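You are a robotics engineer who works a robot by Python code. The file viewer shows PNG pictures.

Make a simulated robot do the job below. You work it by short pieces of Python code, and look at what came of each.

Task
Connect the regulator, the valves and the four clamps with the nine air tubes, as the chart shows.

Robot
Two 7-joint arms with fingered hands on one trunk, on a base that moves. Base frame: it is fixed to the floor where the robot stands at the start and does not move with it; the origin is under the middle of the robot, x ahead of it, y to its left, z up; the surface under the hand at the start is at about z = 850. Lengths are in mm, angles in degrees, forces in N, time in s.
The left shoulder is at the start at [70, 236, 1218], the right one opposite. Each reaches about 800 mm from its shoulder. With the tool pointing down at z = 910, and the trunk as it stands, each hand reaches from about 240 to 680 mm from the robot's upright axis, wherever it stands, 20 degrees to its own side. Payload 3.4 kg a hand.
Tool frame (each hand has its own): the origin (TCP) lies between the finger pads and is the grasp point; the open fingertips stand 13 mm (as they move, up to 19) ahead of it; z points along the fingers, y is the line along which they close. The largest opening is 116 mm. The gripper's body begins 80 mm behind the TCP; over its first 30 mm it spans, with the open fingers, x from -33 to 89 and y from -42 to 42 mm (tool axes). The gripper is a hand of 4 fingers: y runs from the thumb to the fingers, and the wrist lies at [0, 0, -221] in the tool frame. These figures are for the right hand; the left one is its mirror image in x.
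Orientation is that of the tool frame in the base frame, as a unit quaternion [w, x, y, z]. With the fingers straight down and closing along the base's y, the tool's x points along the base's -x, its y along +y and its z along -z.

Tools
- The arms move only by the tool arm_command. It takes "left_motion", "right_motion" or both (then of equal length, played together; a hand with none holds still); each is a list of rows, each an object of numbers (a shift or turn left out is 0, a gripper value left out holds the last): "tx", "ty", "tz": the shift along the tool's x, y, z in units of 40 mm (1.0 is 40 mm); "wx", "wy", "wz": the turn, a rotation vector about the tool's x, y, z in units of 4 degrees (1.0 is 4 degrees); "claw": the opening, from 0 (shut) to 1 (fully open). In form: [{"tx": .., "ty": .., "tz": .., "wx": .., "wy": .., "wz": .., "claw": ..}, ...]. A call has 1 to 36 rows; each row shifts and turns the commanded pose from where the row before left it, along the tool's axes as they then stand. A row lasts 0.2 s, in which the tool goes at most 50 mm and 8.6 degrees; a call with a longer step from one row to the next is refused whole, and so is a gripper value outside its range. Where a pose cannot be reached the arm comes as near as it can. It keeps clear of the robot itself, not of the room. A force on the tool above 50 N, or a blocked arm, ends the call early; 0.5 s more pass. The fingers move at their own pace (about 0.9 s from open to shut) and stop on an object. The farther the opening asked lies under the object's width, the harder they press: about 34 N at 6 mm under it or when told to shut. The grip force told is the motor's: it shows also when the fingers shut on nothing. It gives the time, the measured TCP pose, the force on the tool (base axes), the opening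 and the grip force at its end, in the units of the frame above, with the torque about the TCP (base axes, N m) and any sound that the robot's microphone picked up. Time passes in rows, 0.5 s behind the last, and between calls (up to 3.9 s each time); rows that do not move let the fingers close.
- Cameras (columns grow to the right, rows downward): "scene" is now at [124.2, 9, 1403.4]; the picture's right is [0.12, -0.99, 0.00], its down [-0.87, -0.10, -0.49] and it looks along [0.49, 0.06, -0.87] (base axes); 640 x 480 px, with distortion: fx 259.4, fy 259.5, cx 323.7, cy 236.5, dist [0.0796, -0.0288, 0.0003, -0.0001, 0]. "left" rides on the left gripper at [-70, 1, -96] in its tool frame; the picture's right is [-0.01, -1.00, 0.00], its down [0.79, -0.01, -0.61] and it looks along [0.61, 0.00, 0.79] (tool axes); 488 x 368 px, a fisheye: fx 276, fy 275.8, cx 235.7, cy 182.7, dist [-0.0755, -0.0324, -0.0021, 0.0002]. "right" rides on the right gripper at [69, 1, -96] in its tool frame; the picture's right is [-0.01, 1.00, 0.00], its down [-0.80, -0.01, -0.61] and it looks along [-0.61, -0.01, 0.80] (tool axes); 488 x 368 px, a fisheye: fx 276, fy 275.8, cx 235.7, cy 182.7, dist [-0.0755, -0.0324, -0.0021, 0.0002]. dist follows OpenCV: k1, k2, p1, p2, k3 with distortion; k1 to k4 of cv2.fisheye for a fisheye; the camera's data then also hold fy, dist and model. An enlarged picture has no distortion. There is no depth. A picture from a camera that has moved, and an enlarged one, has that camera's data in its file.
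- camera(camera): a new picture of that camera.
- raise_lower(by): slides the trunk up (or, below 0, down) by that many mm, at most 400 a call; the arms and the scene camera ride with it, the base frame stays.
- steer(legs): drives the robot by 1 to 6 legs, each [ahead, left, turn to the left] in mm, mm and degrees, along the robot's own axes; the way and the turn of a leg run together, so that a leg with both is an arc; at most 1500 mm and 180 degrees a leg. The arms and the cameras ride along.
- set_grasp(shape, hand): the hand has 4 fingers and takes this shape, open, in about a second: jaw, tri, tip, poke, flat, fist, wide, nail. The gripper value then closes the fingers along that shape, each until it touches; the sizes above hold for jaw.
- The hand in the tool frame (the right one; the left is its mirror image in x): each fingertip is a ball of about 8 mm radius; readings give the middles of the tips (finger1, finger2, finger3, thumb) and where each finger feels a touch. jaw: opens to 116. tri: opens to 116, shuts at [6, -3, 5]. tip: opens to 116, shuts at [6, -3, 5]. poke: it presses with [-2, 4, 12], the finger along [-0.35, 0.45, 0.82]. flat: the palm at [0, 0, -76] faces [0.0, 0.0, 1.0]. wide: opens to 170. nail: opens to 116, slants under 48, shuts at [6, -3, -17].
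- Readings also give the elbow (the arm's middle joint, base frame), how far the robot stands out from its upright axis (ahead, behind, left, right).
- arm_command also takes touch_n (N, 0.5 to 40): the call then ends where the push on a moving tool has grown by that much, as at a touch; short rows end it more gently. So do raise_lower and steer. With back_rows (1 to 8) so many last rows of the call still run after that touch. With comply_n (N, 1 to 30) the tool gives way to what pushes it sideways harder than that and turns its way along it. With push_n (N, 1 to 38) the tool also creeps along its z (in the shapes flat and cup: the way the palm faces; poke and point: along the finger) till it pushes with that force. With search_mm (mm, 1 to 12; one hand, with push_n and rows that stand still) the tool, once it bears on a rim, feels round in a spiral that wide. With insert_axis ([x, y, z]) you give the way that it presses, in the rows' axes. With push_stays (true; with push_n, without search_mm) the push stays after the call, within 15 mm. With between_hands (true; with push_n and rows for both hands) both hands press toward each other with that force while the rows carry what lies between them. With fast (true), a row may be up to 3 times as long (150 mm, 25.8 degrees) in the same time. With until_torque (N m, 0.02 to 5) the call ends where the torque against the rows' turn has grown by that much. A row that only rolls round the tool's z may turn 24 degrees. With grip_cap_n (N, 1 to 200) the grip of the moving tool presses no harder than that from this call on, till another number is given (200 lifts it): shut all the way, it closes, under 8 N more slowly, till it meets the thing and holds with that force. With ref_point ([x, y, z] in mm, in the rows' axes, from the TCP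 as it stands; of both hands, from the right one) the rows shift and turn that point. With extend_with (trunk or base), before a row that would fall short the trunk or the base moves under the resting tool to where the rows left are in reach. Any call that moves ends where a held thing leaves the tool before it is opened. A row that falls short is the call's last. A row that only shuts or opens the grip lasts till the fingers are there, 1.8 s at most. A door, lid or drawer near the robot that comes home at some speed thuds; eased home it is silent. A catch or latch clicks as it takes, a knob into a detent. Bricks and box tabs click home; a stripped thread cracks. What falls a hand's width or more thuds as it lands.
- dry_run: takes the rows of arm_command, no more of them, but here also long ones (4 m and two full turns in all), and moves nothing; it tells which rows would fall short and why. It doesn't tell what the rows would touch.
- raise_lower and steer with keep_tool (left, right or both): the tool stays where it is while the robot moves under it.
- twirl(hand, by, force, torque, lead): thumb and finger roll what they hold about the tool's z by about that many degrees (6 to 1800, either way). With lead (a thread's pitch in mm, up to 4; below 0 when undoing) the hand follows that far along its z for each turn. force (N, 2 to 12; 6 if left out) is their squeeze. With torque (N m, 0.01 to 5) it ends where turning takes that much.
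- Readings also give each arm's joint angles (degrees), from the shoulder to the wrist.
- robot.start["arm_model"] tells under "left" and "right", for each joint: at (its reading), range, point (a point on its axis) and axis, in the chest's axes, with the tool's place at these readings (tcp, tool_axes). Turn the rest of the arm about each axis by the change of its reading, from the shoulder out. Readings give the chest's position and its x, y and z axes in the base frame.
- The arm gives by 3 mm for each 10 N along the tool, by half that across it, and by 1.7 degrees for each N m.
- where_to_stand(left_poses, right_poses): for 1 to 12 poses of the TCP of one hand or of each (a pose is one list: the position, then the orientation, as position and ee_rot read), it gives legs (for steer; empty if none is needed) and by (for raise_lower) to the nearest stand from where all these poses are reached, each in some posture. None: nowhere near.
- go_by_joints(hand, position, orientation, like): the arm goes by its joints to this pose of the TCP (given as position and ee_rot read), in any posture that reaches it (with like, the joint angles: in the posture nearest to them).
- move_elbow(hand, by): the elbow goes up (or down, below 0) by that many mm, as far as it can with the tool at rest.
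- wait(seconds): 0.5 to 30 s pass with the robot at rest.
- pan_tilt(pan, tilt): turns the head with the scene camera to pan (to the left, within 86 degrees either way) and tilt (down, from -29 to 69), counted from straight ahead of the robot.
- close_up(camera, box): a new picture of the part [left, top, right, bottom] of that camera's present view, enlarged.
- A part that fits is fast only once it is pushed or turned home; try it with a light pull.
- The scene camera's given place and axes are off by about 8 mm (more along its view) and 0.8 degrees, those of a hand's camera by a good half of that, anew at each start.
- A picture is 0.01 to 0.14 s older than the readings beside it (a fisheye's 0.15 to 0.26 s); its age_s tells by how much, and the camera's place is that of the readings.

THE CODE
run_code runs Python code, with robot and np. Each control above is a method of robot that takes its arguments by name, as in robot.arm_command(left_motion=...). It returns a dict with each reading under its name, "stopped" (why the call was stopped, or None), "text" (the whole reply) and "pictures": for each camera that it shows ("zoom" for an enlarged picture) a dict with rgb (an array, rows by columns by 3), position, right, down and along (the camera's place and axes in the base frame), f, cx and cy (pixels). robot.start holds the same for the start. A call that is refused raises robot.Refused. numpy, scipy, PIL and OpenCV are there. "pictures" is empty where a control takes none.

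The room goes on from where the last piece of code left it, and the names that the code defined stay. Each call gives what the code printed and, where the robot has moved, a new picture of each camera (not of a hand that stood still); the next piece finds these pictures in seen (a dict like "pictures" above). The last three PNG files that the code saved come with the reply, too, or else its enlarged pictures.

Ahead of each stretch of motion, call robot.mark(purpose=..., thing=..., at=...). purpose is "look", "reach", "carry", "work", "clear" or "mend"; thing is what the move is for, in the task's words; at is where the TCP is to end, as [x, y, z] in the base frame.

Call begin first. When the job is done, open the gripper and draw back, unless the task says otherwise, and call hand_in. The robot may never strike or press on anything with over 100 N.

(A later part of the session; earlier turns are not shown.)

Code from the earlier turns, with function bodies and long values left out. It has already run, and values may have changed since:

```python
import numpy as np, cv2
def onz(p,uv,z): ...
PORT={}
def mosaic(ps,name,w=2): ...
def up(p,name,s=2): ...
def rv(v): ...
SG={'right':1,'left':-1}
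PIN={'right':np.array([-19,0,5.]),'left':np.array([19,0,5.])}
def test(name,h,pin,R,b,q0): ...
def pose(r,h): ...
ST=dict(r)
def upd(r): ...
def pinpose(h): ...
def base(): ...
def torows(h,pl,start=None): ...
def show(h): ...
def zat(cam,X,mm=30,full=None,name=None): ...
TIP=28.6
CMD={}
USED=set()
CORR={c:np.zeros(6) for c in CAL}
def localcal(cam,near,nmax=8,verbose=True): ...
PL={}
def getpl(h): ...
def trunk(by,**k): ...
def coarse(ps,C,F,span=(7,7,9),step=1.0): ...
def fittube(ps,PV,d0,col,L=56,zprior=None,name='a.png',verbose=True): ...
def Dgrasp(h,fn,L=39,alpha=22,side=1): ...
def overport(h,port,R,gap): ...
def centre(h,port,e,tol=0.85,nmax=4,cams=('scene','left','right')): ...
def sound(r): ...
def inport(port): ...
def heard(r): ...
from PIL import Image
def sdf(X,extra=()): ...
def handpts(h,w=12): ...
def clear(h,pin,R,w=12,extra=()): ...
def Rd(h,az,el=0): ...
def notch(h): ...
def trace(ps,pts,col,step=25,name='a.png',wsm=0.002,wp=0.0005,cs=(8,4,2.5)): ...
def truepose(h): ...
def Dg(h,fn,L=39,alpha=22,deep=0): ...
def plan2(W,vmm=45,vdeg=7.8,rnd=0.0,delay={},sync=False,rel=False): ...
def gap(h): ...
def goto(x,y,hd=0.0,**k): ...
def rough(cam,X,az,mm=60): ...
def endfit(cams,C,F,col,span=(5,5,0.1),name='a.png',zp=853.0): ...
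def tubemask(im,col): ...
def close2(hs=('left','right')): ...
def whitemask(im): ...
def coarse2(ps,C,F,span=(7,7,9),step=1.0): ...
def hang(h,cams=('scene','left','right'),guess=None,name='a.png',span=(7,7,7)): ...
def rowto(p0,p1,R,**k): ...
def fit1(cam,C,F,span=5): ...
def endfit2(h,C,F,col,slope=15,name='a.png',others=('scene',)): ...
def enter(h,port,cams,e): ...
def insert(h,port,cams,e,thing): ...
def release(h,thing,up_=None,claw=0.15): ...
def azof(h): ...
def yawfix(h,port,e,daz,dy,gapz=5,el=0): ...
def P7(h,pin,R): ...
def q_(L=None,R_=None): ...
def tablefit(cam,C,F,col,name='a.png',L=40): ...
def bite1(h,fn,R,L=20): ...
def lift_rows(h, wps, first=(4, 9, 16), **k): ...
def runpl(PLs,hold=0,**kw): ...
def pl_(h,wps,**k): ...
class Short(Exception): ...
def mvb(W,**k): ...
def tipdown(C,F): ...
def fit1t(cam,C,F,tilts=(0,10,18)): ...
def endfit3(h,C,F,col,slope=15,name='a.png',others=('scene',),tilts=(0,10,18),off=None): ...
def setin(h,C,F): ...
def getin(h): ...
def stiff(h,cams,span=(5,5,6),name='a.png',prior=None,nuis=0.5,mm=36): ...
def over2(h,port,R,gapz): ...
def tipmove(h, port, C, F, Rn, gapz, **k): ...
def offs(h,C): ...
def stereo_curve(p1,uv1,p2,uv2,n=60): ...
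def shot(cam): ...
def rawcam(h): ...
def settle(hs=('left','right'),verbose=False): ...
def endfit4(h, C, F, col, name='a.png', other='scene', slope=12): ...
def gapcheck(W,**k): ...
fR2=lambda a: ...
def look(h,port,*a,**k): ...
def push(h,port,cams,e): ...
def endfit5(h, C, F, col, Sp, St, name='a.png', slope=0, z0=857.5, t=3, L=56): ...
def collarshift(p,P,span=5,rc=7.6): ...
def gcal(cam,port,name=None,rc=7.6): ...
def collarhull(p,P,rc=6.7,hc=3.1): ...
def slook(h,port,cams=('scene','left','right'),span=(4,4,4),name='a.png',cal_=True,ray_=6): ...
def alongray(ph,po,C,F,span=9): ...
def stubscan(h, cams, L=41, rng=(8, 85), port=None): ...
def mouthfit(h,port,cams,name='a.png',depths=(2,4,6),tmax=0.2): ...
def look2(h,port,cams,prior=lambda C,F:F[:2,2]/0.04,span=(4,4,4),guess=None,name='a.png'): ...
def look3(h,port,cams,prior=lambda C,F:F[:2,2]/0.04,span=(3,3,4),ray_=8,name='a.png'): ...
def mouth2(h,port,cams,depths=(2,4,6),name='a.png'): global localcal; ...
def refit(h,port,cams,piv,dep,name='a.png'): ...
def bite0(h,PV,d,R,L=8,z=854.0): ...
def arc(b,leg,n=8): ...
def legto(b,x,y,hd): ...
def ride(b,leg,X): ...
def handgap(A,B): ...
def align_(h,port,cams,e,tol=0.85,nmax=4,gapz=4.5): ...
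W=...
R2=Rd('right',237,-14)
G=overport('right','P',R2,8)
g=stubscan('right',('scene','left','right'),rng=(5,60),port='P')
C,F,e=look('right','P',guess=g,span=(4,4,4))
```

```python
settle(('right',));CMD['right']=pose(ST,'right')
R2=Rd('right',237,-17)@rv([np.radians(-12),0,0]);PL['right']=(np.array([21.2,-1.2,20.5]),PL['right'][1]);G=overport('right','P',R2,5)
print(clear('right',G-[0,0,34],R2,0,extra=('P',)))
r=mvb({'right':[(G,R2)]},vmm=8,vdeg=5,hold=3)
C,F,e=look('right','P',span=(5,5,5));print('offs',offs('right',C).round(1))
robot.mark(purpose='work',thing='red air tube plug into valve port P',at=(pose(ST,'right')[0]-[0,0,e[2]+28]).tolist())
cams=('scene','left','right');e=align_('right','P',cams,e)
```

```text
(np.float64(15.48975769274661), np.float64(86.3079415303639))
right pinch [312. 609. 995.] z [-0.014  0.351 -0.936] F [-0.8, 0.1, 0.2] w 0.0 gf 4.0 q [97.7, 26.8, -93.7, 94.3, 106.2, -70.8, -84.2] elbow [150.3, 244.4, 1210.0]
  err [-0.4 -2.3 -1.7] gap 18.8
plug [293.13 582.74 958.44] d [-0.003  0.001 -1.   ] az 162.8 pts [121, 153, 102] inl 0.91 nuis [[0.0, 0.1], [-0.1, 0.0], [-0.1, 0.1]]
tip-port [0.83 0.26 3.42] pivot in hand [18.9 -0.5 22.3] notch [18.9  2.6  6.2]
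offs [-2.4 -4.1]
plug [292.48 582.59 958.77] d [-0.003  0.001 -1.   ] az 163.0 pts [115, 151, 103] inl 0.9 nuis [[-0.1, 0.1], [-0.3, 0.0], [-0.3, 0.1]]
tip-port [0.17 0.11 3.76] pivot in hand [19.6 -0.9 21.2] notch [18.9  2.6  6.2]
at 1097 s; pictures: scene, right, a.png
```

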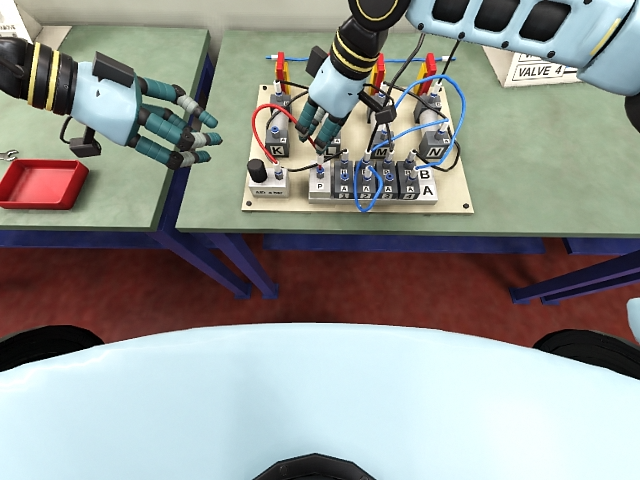

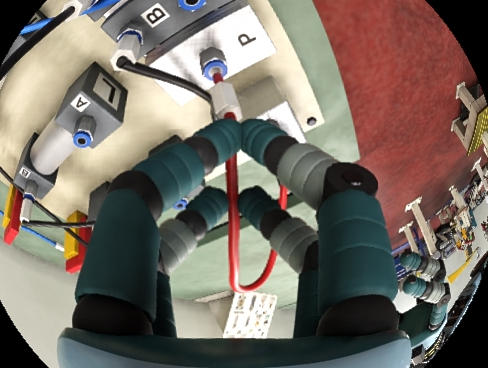

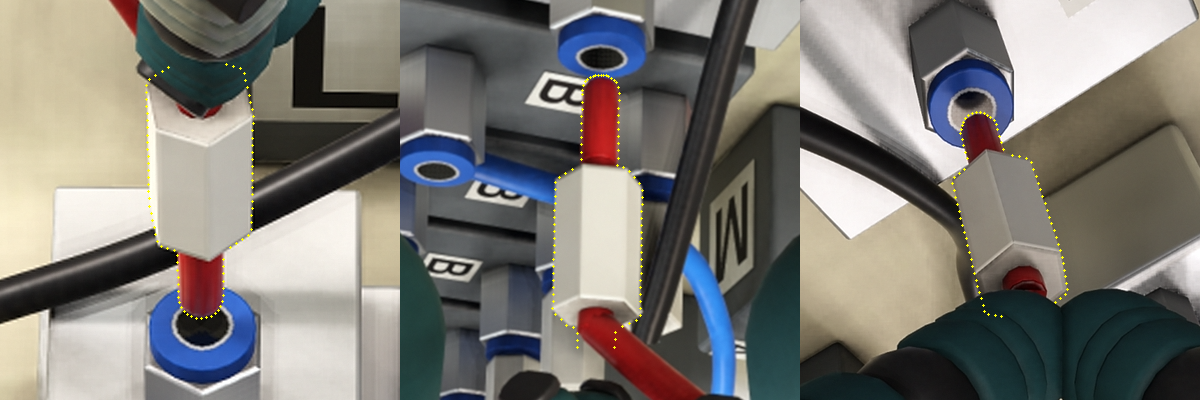

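```python
r=trunk(-(e[2]+3.6),touch_n=4);settle(('right',))
p,R=pose(ST,'right');dv=-R@(np.array([21.5,1.5,12.6])-PL['right'][0]);print('shift',dv.round(1))
r=mvb({'right':[(pinpose('right')[0]+dv,R)]},rel=True,vmm=3.5,hold=2);print(r['right_ft_force'],r['right_fingertips'])
C,F,e=mouthfit('right','P',cams)
```

```text
shift [ 3.   3.4 -7.9]
right pinch [314.3 612.6 980.5] z [-0.014  0.351 -0.936] F [0.0, -1.3, 2.3] w 0.0 gf 4.2 q [97.5, 25.9, -95.0, 93.3, 106.2, -69.5, -84.6] elbow [157.6, 247.0, 1198.0]
  err [-0.3 -0.3  0.2] gap 18.8
[0.0, -1.3, 2.3] [[18.5, 8.5, 5.9], [-19.0, 8.8, 6.4], [-19.7, -10.0, 6.2], [19.3, -3.2, 6.6]]
plug [292.21 583.   951.32] d [ 0.012 -0.018 -1.   ] az -56.3 pts [103, 131, 90] inl 0.9 nuis [[-0.1, -0.0], [-0.3, -0.0], [-0.3, 0.2]]
tip-port [ 0.33 -0.03 -3.69] pivot-port [-0.2  0.8 38.9] pivot in hand [20.7  1.9 13.4] notch [18.9  2.6  6.2]
at 1102 s; pictures: scene, right, left, a.png
```

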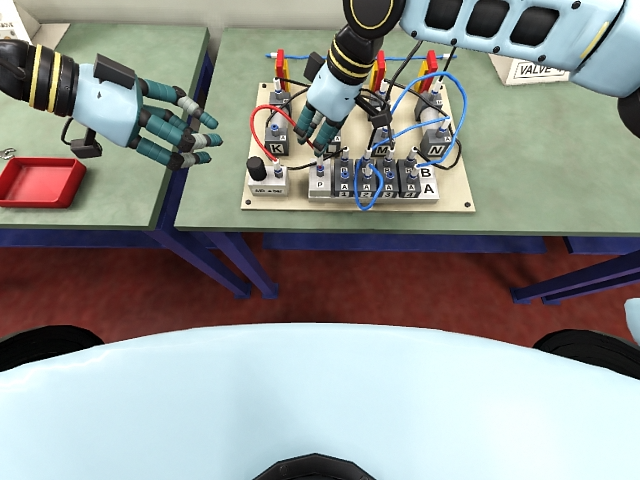

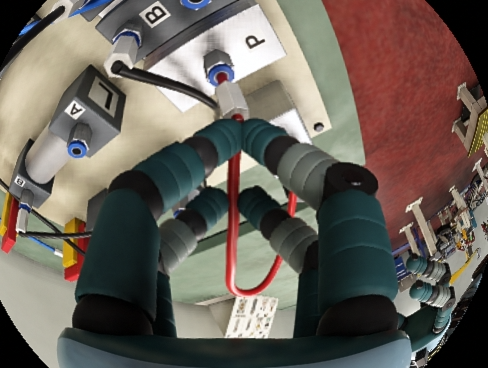

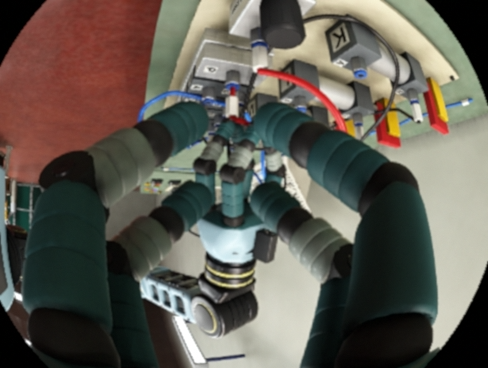

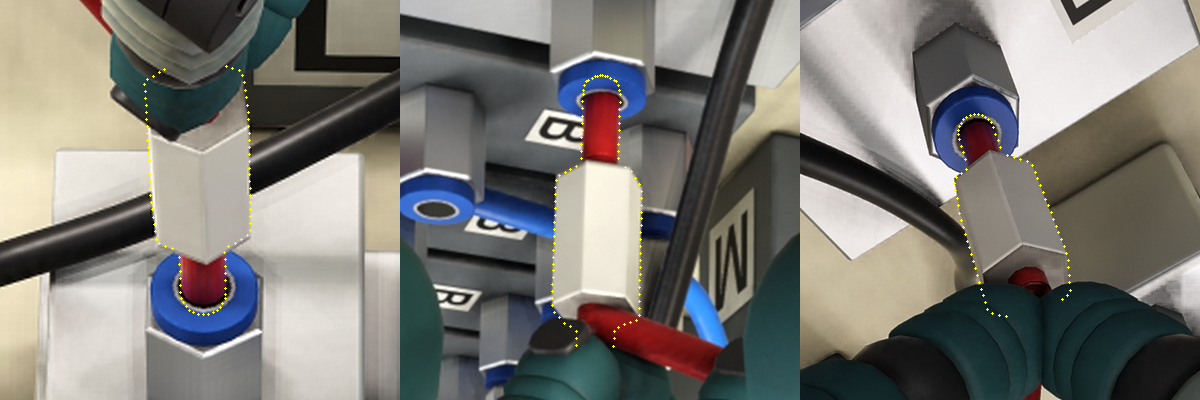

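```python
upd(robot.arm_command(right_motion=[{}],grip_cap_n=12))
s,e=push('right','P',cams,e)
if s and 'snap' in s: USED.add('P')
print(USED)
```

```text
pushed 21.7 heard snap [2.7, -2.3, 17.4] [[19.3, 10.2, 6.5], [-19.0, 8.8, 6.4], [-19.7, -10.0, 6.2], [18.7, 0.1, 3.5]]
plug [291.08 582.5  938.61] d [ 0.053  0.004 -0.999] az 4.3 pts [83, 85, 68] inl 0.97 nuis [[-0.0, -0.0], [-0.1, -0.0], [-0.1, 0.0]]
tip-port [  0.36   0.1  -16.37] pivot in hand [21.2  5.  10.7] notch [19.   5.1  5. ]
{'R', 'MA', '4B', '1B', 'KB', '2A', '4A', '3B', 'NA', 'LB', 'P', 'MB', 'NB', '2B'}
at 1105 s; pictures: scene, right, left, c.png
```

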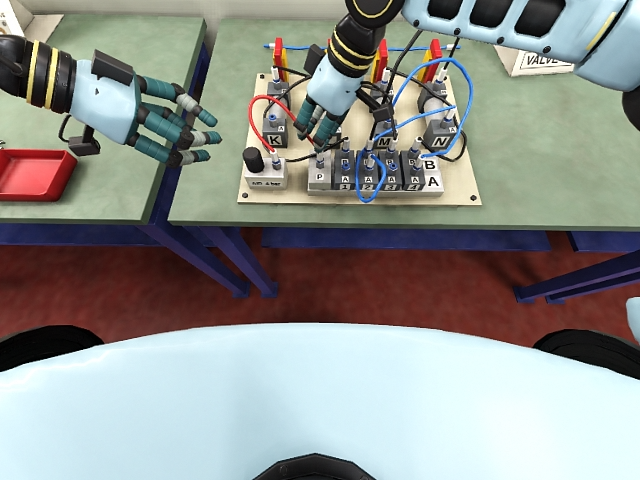

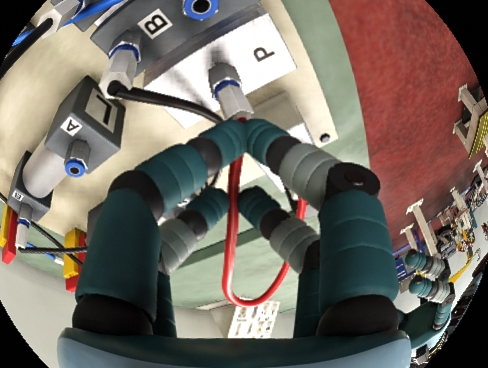

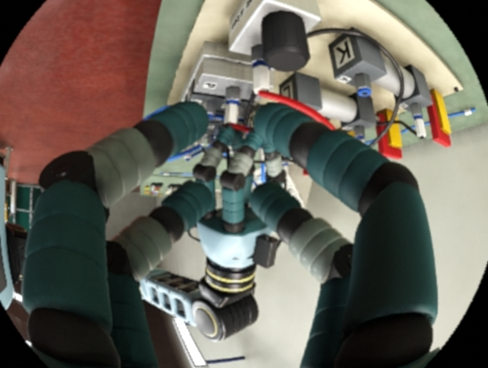

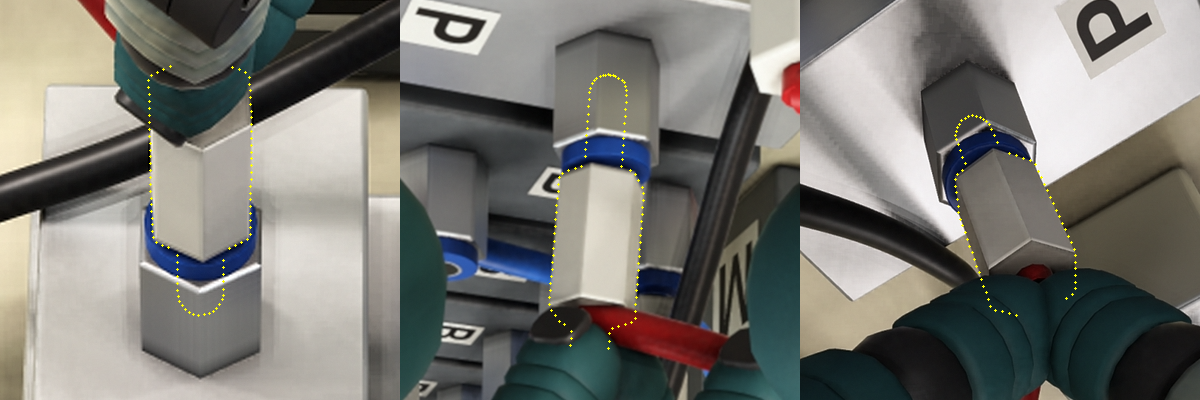

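```python
settle()
for hh in CMD: CMD[hh]=pose(ST,hh)
robot.mark(purpose='clear',thing='red air tube at valve port P',at=(pose(ST,'right')[0]+[0,0,60]).tolist())
upd(robot.arm_command(right_motion=[{'claw':0.13}]));trunk(1195-base()[3]);pR,RR=pinpose('right')
b=base();tgt=(62,420,26);leg=legto(b,*tgt);Hw=np.array([690,235,1090.])
rel=rv([0,0,-np.radians(tgt[2])])@(Hw-[tgt[0],tgt[1],0]);H0=rv([0,0,np.radians(b[2])])@rel+[b[0],b[1],0];print(H0,ride(b,leg,H0)[:,:2].round().tolist())
RR2=Rd('right',-95-(tgt[2]-b[2]),5)
robot.mark(purpose='reach',thing='blue air tube (valve 3 A - clamp K A), right end',at=[730,225,865])
W={'right':[(pR+[-20,-10,70],Rd('right',235,-8)),(np.array([255,470,1130.]),Rd('right',232,0)),(np.array([275,300,1120.]),Rd('right',236,3)),(H0,RR2)],'left':[(np.array([240,840,1150.]),Rd('left',85,-5),0.13)]}
st,pl,rows=plan2(W,45,7.8,0.6,{},True,False);t=robot.dry_run(**{h+'_motion':q for h,q in rows.items()})['text'];print(t[:200])
if 'every row' in t:
    r=mvb(W,rnd=0.6,sync=True,hold=1);localcal('scene',PORT['LA'],8);S1=zat('scene',[370,560,940],200);up(S1,'a.png',2)
```

```text
[ 309.57783346  138.7284294  1090.        ] [[310.0, 139.0], [359.0, 141.0], [408.0, 146.0], [457.0, 154.0], [506.0, 164.0], [553.0, 178.0], [600.0, 194.0], [646.0, 213.0], [690.0, 235.0]]
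every row is in reach
left fingertips at the last pose, as now bent (base frame): [[228.0, 882.0, 1151.0], [225.0, 845.0, 1154.0], [257.0, 842.0, 1154.0], [260.0, 880.0, 1152.0]]
right fingertips at t
right pinch [ 310.1  137.3 1092.2] z [-0.049 -0.077 -0.996] F [0.6, -0.5, -0.7] w 14.9 gf 0.1 q [115.0, 67.7, -100.1, 81.1, 93.4, -107.8, -136.5] elbow [16.4, 104.0, 1245.1]
  err [ 0.5 -1.4  2.3] gap 33.0
left pinch [ 241.3  842.5 1148.7] z [-0.005 -0.086 -0.996] F [0.2, -0.7, 0.5] w 16.6 gf 0.1 q [136.6, 67.0, -110.5, 109.0, -62.0, 102.5, 39.2] elbow [11.8, 1059.2, 1282.4]
  err [ 1.3  2.5 -1.3] gap 32.7
scene ['LA', 'KA', '1A', '3A'] [-0.  -0.2  0.2  0.9  0.3 -0.1] rms 0.1
at 1112 s; pictures: scene, right, left, a.png
```

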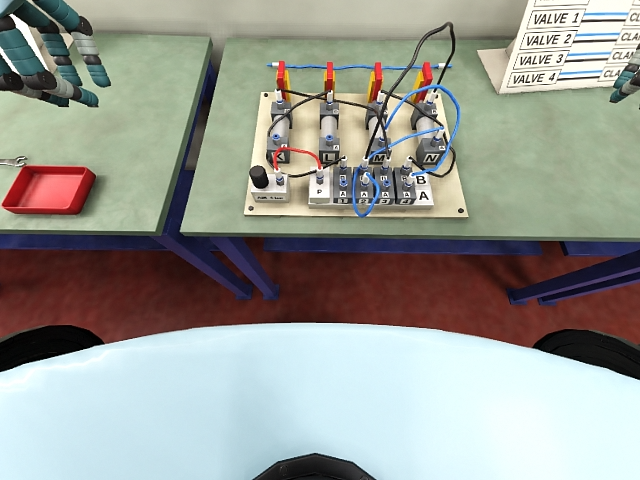

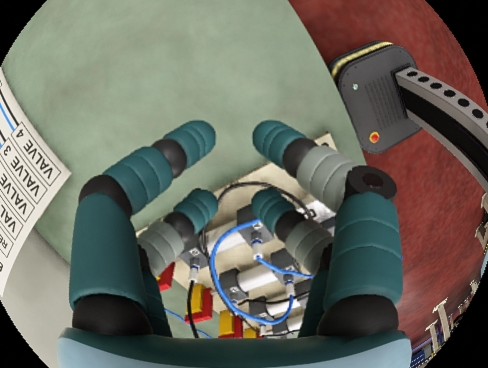

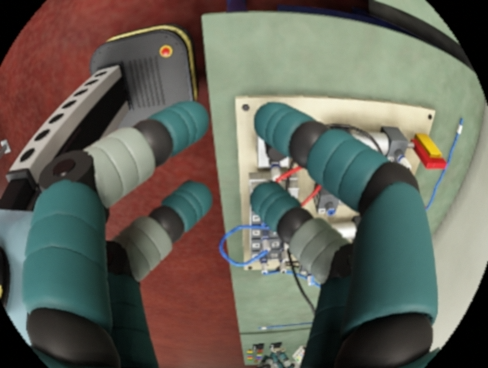

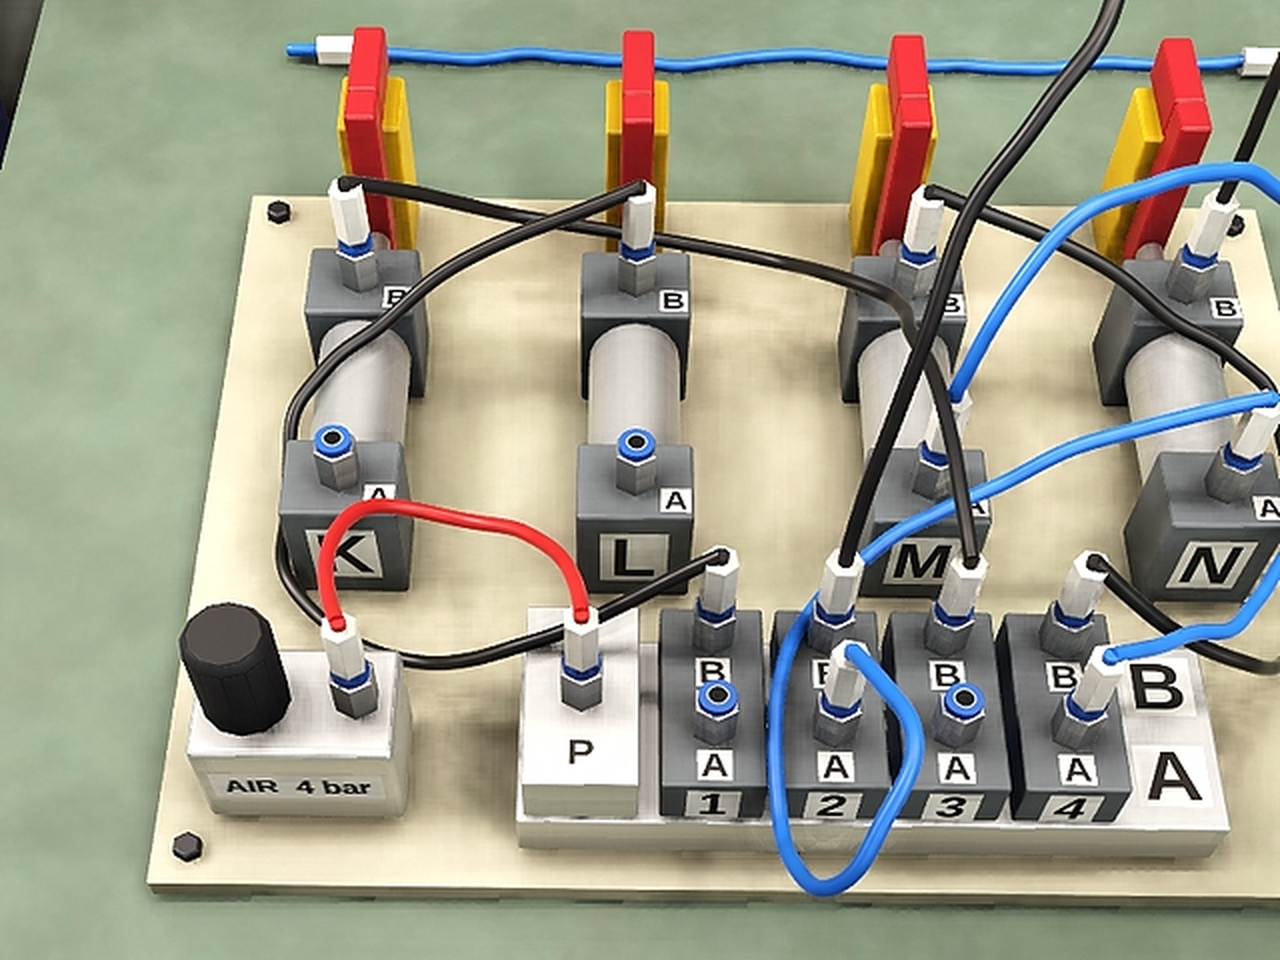

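```python
p=shot('scene');Image.fromarray(cv2.resize(p['rgb'],None,fx=2,fy=2,interpolation=cv2.INTER_CUBIC)).save('a.png')
print(base());show('left');show('right')
```

```text
(-165.2, 589.4, -1.1, 1195.8)
left pinch [ 241.3  842.5 1148.7] z [-0.005 -0.086 -0.996] F [0.2, -0.7, 0.5] w 16.6 gf 0.1 q [136.6, 67.0, -110.5, 109.0, -62.0, 102.5, 39.2] elbow [11.8, 1059.2, 1282.4]
right pinch [ 310.1  137.3 1092.2] z [-0.049 -0.077 -0.996] F [0.6, -0.5, -0.7] w 14.9 gf 0.1 q [115.0, 67.7, -100.1, 81.1, 93.4, -107.8, -136.5] elbow [16.4, 104.0, 1245.1]
at 1112 s; pictures: a.png
```

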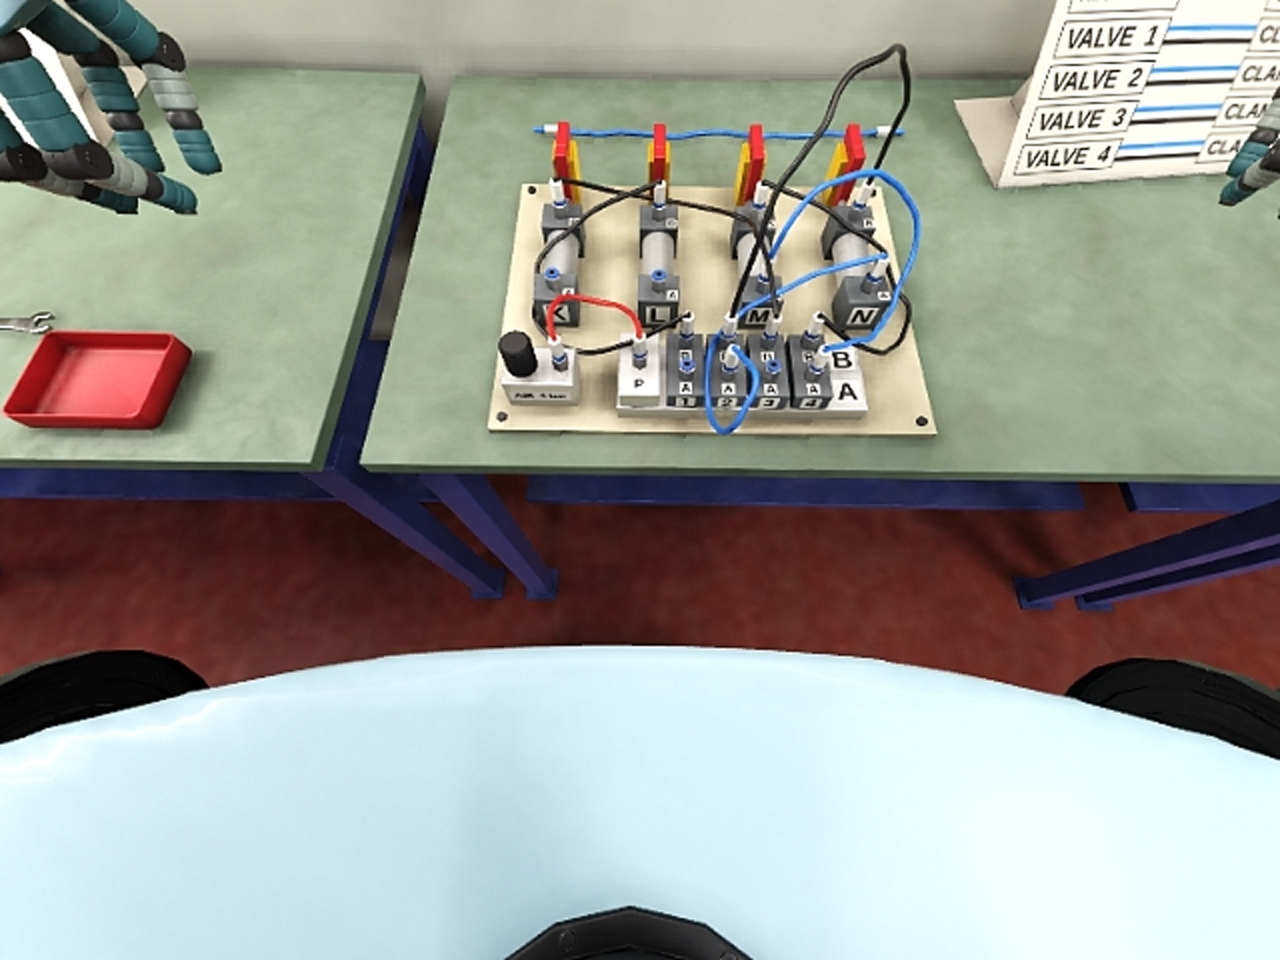

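```python
b=base();leg=legto(b,62,420,26);print(leg)
print(ride(b,leg,pinpose('right')[0]).round()[::2]);print(ride(b,leg,pinpose('left')[0]).round()[::2]);print(np.array(arc(b,leg)).round()[::2])
print(ST.keys());print([ (k,ST[k]) for k in ST if 'stands' in k or 'out' in k])
print(PIN,SG,TIP)
```

```text
[187.07569142272786, -216.40957973312533, 27.1]
[[ 310.  137. 1092.]
 [ 409.  144. 1092.]
 [ 506.  163. 1092.]
 [ 601.  193. 1092.]
 [ 691.  234. 1092.]]
[[ 241.  842. 1149.]
 [ 258.  836. 1149.]
 [ 274.  832. 1149.]
 [ 291.  830. 1149.]
 [ 309.  830. 1149.]]
[[-165.  589.   -1.]
 [-116.  537.    6.]
 [ -62.  491.   12.]
 [  -2.  452.   19.]
 [  62.  420.   26.]]
dict_keys(['stopped', 'text', 'time', 'left_position', 'left_ee_rot', 'left_ft_force', 'left_mean force', 'left_torque', 'left_grip_width', 'left_grip_force', 'left_shape', 'left_fingertips', 'left_joint angles', 'left_elbow', 'right_position', 'right_ee_rot', 'right_ft_force', 'right_mean force', 'right_torque', 'right_grip_width', 'right_grip_force', 'right_shape', 'right_fingertips', 'right_joint angles', 'right_elbow', "right joints allow a turn about the tool's z of", 'trunk travel left (down, up)', 'robot x, y, heading', 'stands out', 'chest position', 'chest axes', 'head pan, tilt', 'pictures', "left joints allow a turn about the tool's z of", 'right_touch', 'stopped in row 10 (right hand)', 'stopped in row 7 (right hand)', 'right hand out of reach, approached as far as the arm can', 'stopped in row 9 (right hand)', 'heard', 'left_touch', 'left hand out of reach, approached as far as the arm can', 'cut short'])
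[("right joints allow a turn about the tool's z of", [310.0, -30.0]), ('stands out', [538.0, 263.0, 547.0, 540.0]), ("left joints allow a turn about the tool's z of", [210.0, -140.0]), ('right hand out of reach, approached as far as the arm can', 'row 3 (row 3: joint 3, 5 at its end (1 is at the shoulder); short by 5.0 mm and 0.0 degrees)'), ('left hand out of reach, approached as far as the arm can', 'row 5 (row 5: the arm is stretched; short by 4.0 mm and 1.0 degrees)')]
{'right': array([-19.,   0.,   9.]), 'left': array([19.,  0.,  9.])} {'right': 1, 'left': -1} 28.6
at 1112 s; pictures: none, as the robot has not moved
```

```python
robot.mark(purpose='reach',thing='blue air tube',at=[730,240,856])
r=upd(robot.steer(legs=[leg]));settle()
for h in CMD: CMD[h]=pose(ST,h)
print(base(),r.get('heard'));show('right');print(type(CORR),CORR)
```

```text
(62.7, 413.3, 26.0, 1195.4) None
right pinch [ 693.8  237.2 1092.1] z [-0.009 -0.088 -0.996] F [0.0, -0.1, -0.4] w 14.9 gf 0.0 q [115.0, 67.6, -100.1, 81.1, 93.4, -107.8, -136.5] elbow [445.1, 73.6, 1245.8]
<class 'dict'> {'scene': array([-0.04335298, -0.23923622,  0.20010746,  0.86221844,  0.26357319,
       -0.10573699]), 'left': array([ 0.11094732, -0.46868687, -0.2358647 ,  1.26819198,  0.5484859 ,
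       -0.48780726]), 'right': array([ 1.13720275,  0.13748682, -1.39588048, -0.31363445,  0.20720423,
       -0.32655567])}
at 1115 s; pictures: scene, right, left
```

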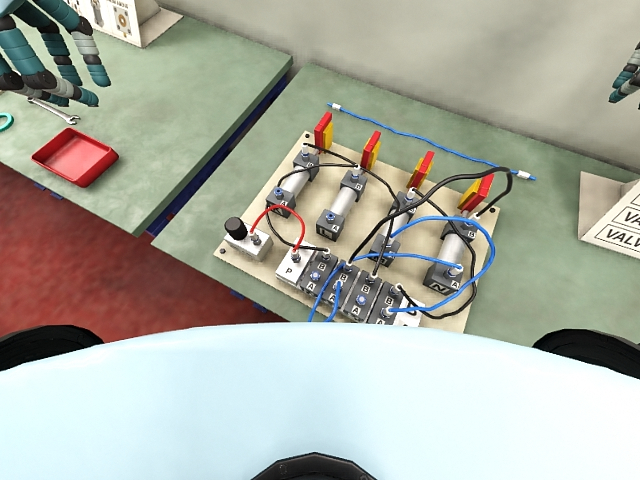

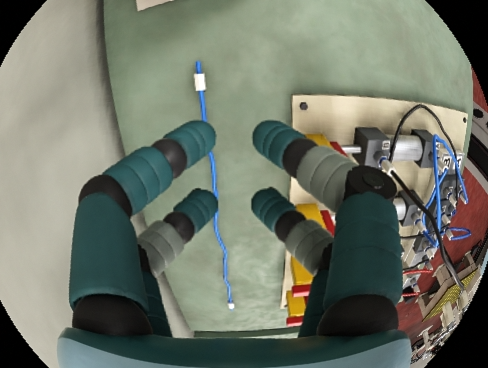

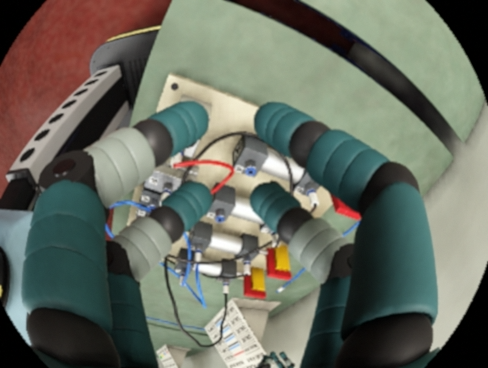

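```python
for k in CORR: CORR[k]=np.zeros(6)
pr=shot('right');ps=shot('scene')
print(onz(pr,(199.5,82),856),onz(pr,(198,62),853),onz(pr,(204,115),853))
print(onz(ps,(524,175),856),onz(ps,(535,179),853),onz(ps,(336,108),856))
```

```text
[736.46351209 218.70612563 856.        ] [735.43741433 191.6312181  853.        ] [737.02058924 266.04696071 853.        ]
[732.17826024 214.60772195 856.        ] [734.45904297 188.76671012 853.        ] [738.63996578 708.72691095 856.        ]
at 1115 s; pictures: none, as the robot has not moved
```

```python
h='right'
C,F=rough('right',(736.5,218.7),-91,40);print(C,F[:,2])
d=F[:,2];az=np.degrees(np.arctan2(d[1],d[0]));R=Rd(h,-91,18);PV=C-14*d
G=PV-d*7;G[2]=854
q=ST['right_joint angles']
for nm,X in(('hover',G-R[:,2]*48),('bite',G)): q=test(nm,h,X,R,base(),q)
mvb({h:[(G-R[:,2]*48,R)]},dryrun=True)
```

```text
[735.47045883 218.36912323 856.        ] [-0.04434083 -0.99901646  0.        ]
hover          e=0.001 [  94   50 -111   65   86  -87 -138] elbow [ 487.  142. 1198.] wrist [ 734.  304. 1125.]
bite           e=0.000 [  89   50 -112   62   86  -81 -139] elbow [ 487.  143. 1180.] wrist [ 734.  289. 1079.]
7 rows
every row is in reach
right fingertips at the last pose, as now bent (base frame): [[718.0, 219.0, 916.0], [718.0, 254.0, 903.0], [750.0, 254.0, 904.0], [749.0, 218.0, 915.0]]
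at 1115 s; pictures: scene, 4832_zoom.png
```

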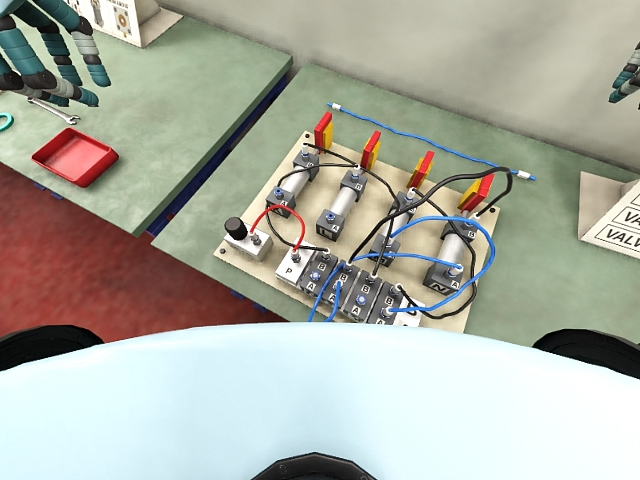

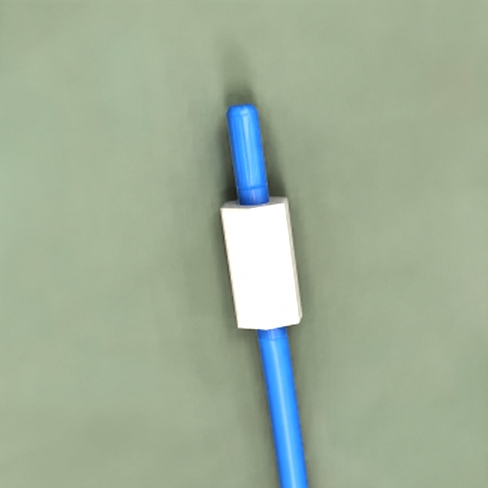

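```python
R=Rd(h,-92,18)
mvb({h:[(G-R[:,2]*42,R)]},hold=1)
settle((h,));C,F,fn=tablefit('right',C,F,'blue');print(C,F[:,2])
```

```text
right pinch [735.2 251.3 893.5] z [-0.012 -0.307 -0.952] F [-0.3, -0.2, -0.4] w 14.9 gf 0.1 q [91.2, 52.5, -107.4, 66.2, 83.9, -87.2, -136.8] elbow [488.2, 138.5, 1193.0]
  err [-1.7 -1.  -0.5] gap 33.0
tube [[733.9, 232.2, 856.6], [734.3, 251.0, 854.2], [734.9, 269.9, 852.1], [734.9, 269.9, 852.1]] cost -2.52
[733.59157459 218.21965148 855.73722125] [-0.02345365 -0.99791801 -0.06007969]
at 1117 s; pictures: scene, right, a.png
```

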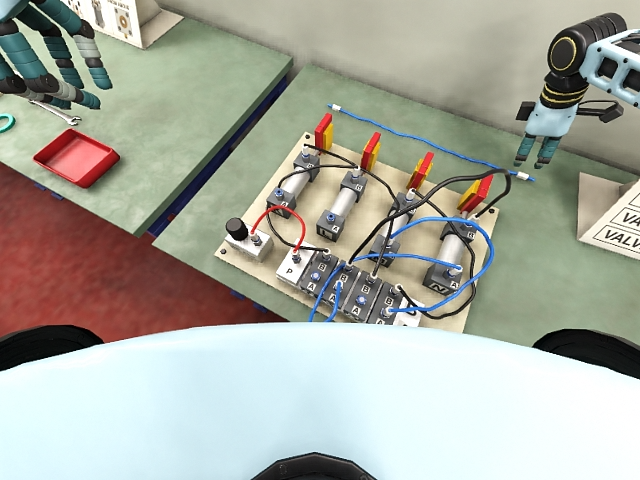

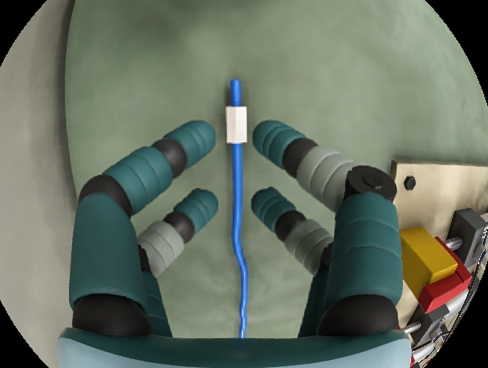

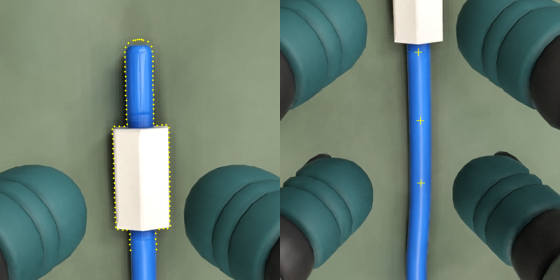

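```python
PV=fn(0);d=fn(0)-fn(16);d[2]=0;d/=np.linalg.norm(d);az=np.degrees(np.arctan2(d[1],d[0]));print(az)
R=Rd(h,az,18);settle((h,));CMD[h]=pose(ST,h)
pin=bite0(h,PV,d,R,L=7);print(pin)
p=zat('right',PV,40,name='a.png')
```

```text
-91.04412887669372
right pinch [731.6 238.8 855.9] z [-0.003 -0.309 -0.951] F [0.1, 1.1, 2.4] w 14.9 gf 0.1 q [86.6, 53.0, -107.6, 65.3, 82.7, -82.3, -138.4] elbow [483.9, 135.9, 1180.6]
  err [-2.4  0.7  1.9] gap 33.1
bite gap 16.5 [-0.1, 0.5, 8.5] tips [[724.8 238.4 859.9]
 [741.3 238.2 860.1]
 [737.2 203.  871.3]
 [724.7 202.3 871.5]] target [734.1 239.2 856.6]
[732.93843071 237.81364928 858.09607752]
at 1120 s; pictures: scene, right, a.png
```

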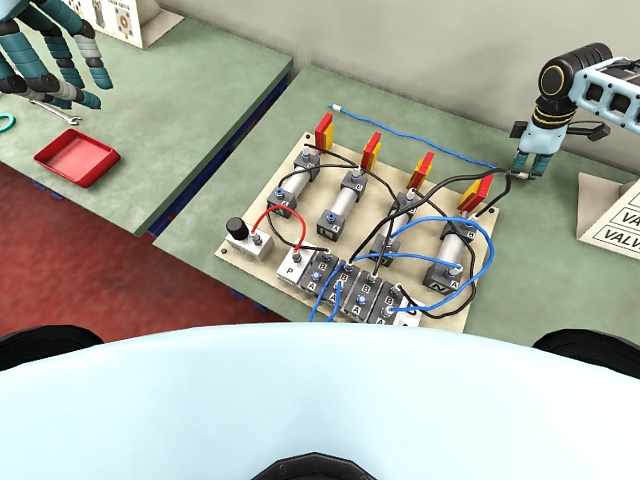

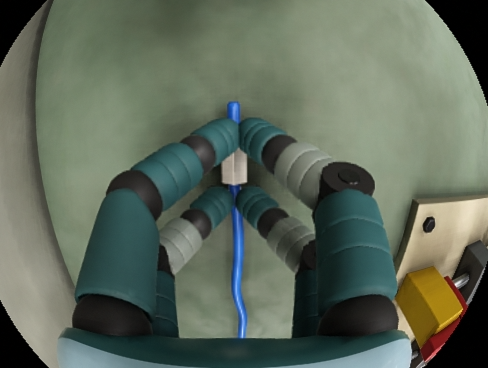

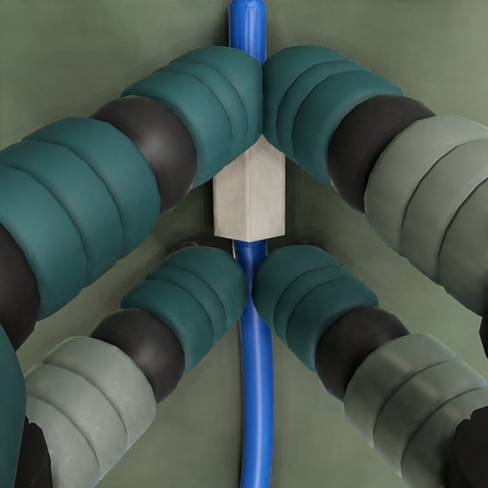

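```python
robot.mark(purpose='carry',thing='blue air tube',at=[725,205,1125])
settle((h,));CMD[h]=pose(ST,h)
pl=lift_rows(h,[(np.array([725,222,1125.]),Rd(h,-93,40))],vmm=32)
print(robot.dry_run(right_motion=torows(h,pl,CMD[h]))['text'])
```

```text
every row is in reach
right fingertips at the last pose, as now bent (base frame): [[715.0, 195.0, 1148.0], [717.0, 224.0, 1123.0], [733.0, 224.0, 1123.0], [726.0, 195.0, 1148.0]]
at 1120 s; pictures: scene
```

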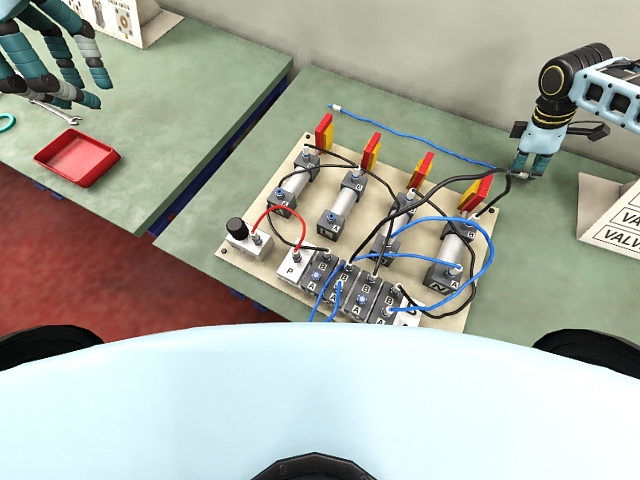

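```python
r=runpl({h:pl})
p=zat('right',pinpose(h)[0],45,name='a.png')
```

```text
right pinch [ 725.6  221.2 1121.5] z [-0.032 -0.647 -0.762] F [-0.2, 0.2, -0.7] w 0.0 gf 5.1 q [121.3, 40.3, -125.8, 61.3, 85.2, -115.4, -144.6] elbow [478.1, 179.2, 1297.1]
  gap 15.3
at 1126 s; pictures: scene, right, a.png
```

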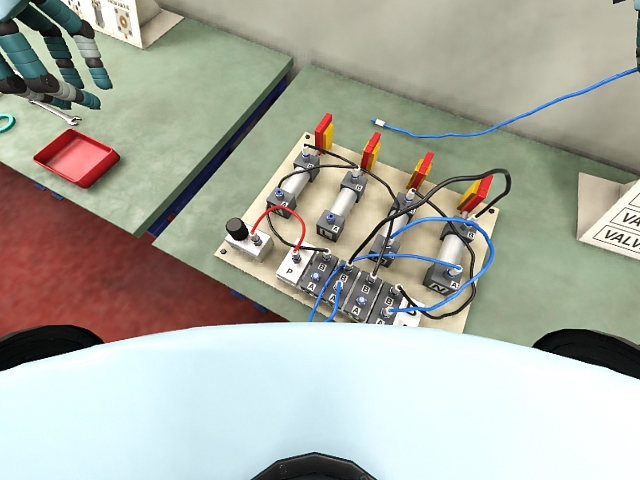

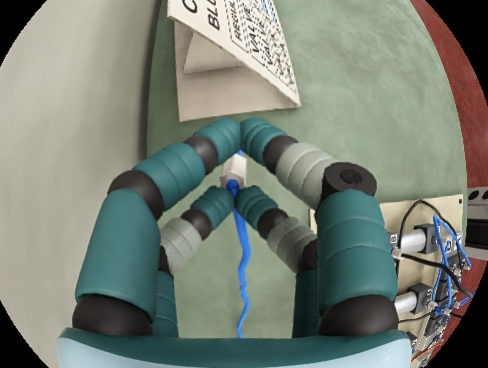

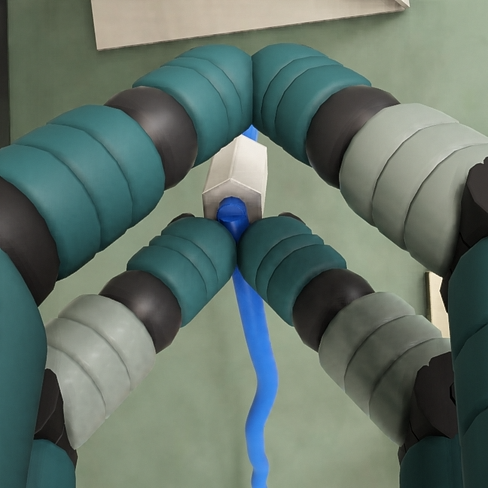

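```python
print(ST['trunk travel left (down, up)'])
by=ST['trunk travel left (down, up)'][1]-2
robot.mark(purpose='carry',thing='blue air tube',at=(pose(ST,h)[0]+[0,0,by]).tolist())
r=trunk(by);print(base(),gap(h),r.get('heard'))
```

```text
[-705.0, 235.0]
(62.7, 413.2, 26.0, 1430.1) 13.8 None
at 1129 s; pictures: scene, right, left
```

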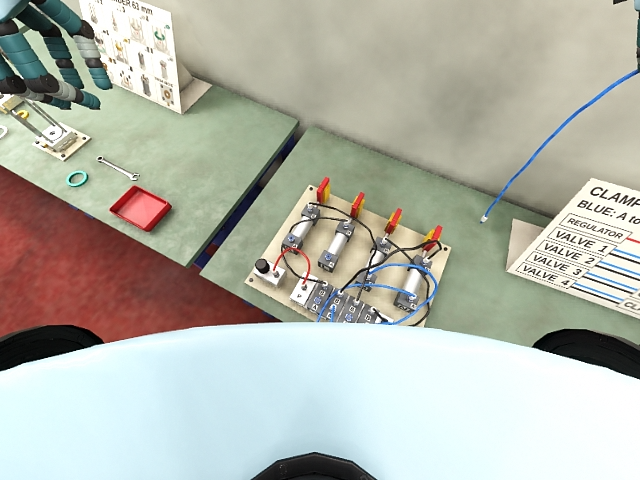

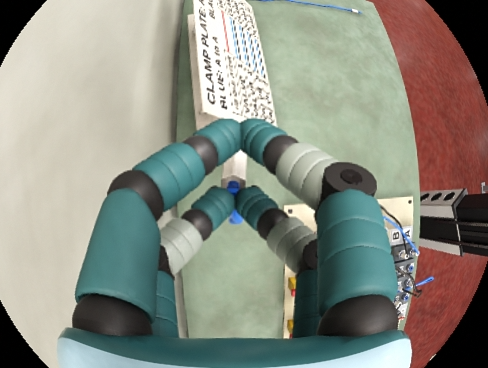

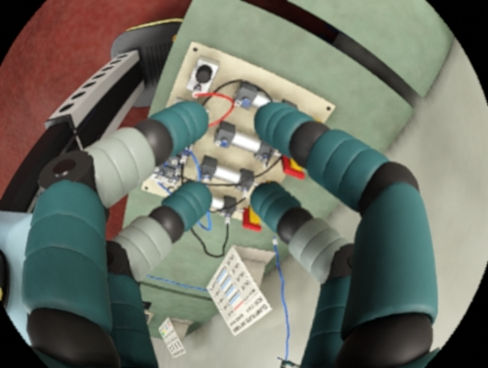

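```python
p=zat('right',pinpose(h)[0],35);p2=zat('left',pinpose(h)[0],60);p3=zat('scene',(725,240,870),60)
mosaic([cv2.resize(q['rgb'],(488,488)) for q in(p,p2,p3) if q is not None],'a.png',3);print(ST['right_fingertips'],ST.get('right_touch'),ST['right_grip_force'])
print(onz(shot('scene'),(484,219),860))
```

```text
[[18.7, 8.2, 5.6], [-19.3, 7.6, 5.7], [-19.9, -6.2, 6.2], [18.8, -3.3, 5.6]] [None, None, [-15.6, -2.4, 8.8], None] 4.8
[755.32233635 181.35691475 860.        ]
at 1133 s; pictures: a.png
```

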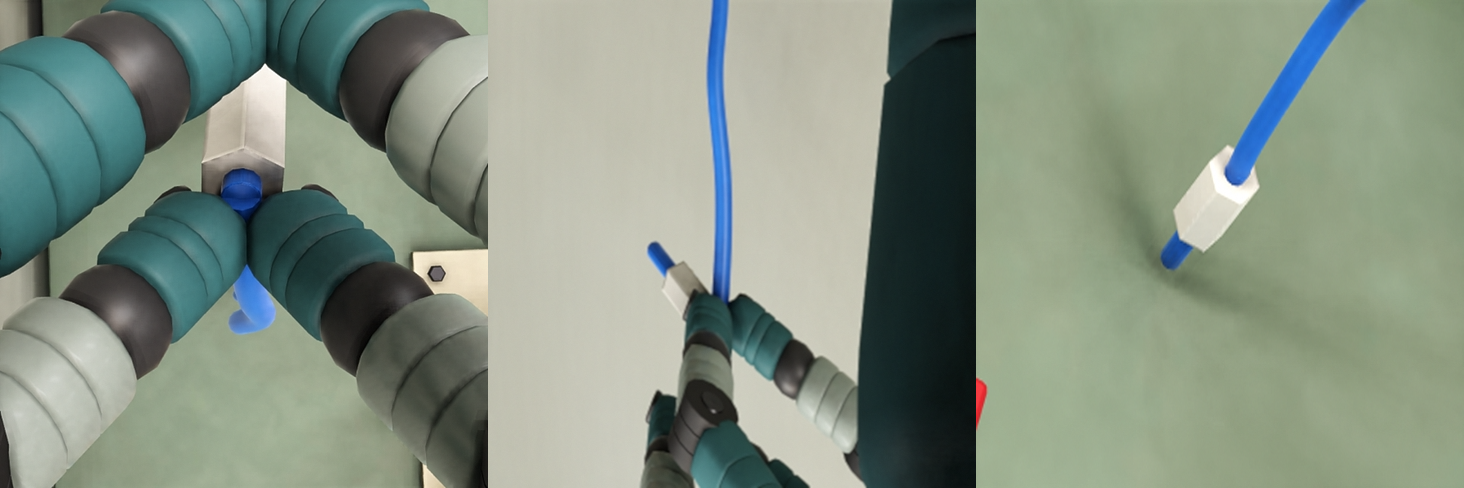

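```python
b=base();leg=legto(b,-125,345,24);print(leg,ride(b,leg,pinpose('right')[0]).round()[::2])
leg=legto(b,-125,330,26);print(leg,ride(b,leg,pinpose('right')[0]).round()[::2])
leg=legto(b,-135,465,12);print(leg,ride(b,leg,pinpose('right')[0]).round()[::2])
leg=legto(b,-135,465,25);print(leg,ride(b,leg,pinpose('right')[0]).round()[::2])
```

```text
[-198.94663735888213, 17.51614592648137, -2.0] [[ 727.  222. 1352.]
 [ 678.  198. 1352.]
 [ 630.  175. 1352.]
 [ 581.  152. 1352.]
 [ 532.  130. 1352.]]
[-205.1761219032049, 7.502599600219142, 0.0] [[ 727.  222. 1352.]
 [ 680.  201. 1352.]
 [ 633.  180. 1352.]
 [ 586.  159. 1352.]
 [ 539.  138. 1352.]]
[-170.48840109488881, 113.62514174935671, -14.0] [[ 727.  222. 1352.]
 [ 663.  190. 1352.]
 [ 598.  162. 1352.]
 [ 531.  138. 1352.]
 [ 463.  118. 1352.]]
[-156.14261771714018, 131.86763527773354, -1.0] [[ 727.  222. 1352.]
 [ 676.  231. 1352.]
 [ 626.  241. 1352.]
 [ 576.  251. 1352.]
 [ 525.  262. 1352.]]
at 1133 s; pictures: none, as the robot has not moved
```

```python
settle();
for k in CMD: CMD[k]=pose(ST,k)
W=[(np.array([560,145,1352.]),Rd(h,-105,40)),(np.array([510,60,1315.]),Rd(h,-110,40)),(np.array([410,-182,1128.]),Rd(h,-112,34))]
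mvb({h:W},dryrun=True,vmm=32,rnd=40)
q=ST['right_joint angles']
for i,(X,R_) in enumerate(W): q=test(str(i),h,X,R_,base(),q)
```

```text
22 rows
right hand would fall short: row 1, 2, 3, 4, 5, 6, 7, 8, 9, 10, 11, 12, 13, 14, 15, 16, 17, 18, 19, 20, 21, 22 (row 1: joint 3, 6 at its end (1 is at the shoulder); short by 53.0 mm and 1.0 degrees; another posture of the arm reaches the last pose; with extend_with the robot looks for a place from which the rows are in reach)
right fingertips at the last pose, as now bent (base frame): [[549.0, -37.0, 1239.0], [556.0, -7.0, 1216.0], [570.0, -10.0, 1216.0], [559.0, -39.0, 1239.0]]
0              e=0.379 [ 148   61 -145  103   98 -113 -114] elbow [ 414.   61. 1540.] wrist [ 612.  293. 1525.]
1              e=0.715 [ 136   64 -145   96   96 -113 -113] elbow [ 385.    7. 1456.] wrist [ 594.  229. 1459.]
2              e=0.000 [ 107  140 -110  106   42  -95 -163] elbow [ 151.  -26. 1364.] wrist [ 449.  -80. 1330.]
at 1135 s; pictures: scene
```

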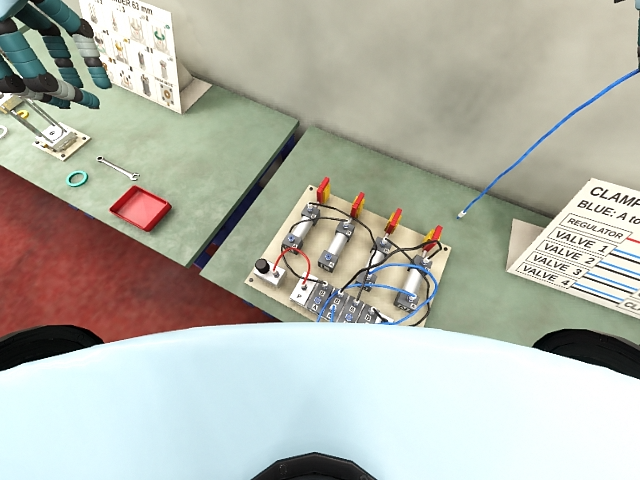

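```python
robot.mark(purpose='carry',thing='blue air tube',at=[540,140,1352])
r=upd(robot.steer(legs=[[-205,5,0]]));settle()
for k in CMD: CMD[k]=pose(ST,k)
print(base(),gap(h),r.get('heard'));show(h)
W=[(np.array([410,-182,1128.]),Rd(h,-112,34))]
mvb({h:W},dryrun=True,vmm=32)
```

```text
(-121.3, 333.5, 26.2, 1430.1) 12.5 None
right pinch [ 540.5  136.7 1354.3] z [-0.034 -0.647 -0.762] F [-0.1, -1.2, -0.9] w 0.0 gf 5.0 q [121.8, 40.0, -126.7, 61.2, 85.9, -115.2, -144.7] elbow [289.5, 97.3, 1533.4]
16 rows
every row is in reach
right fingertips at the last pose, as now bent (base frame): [[388.0, -209.0, 1152.0], [401.0, -180.0, 1130.0], [414.0, -185.0, 1130.0], [398.0, -213.0, 1151.0]]
at 1138 s; pictures: scene, right, left
```

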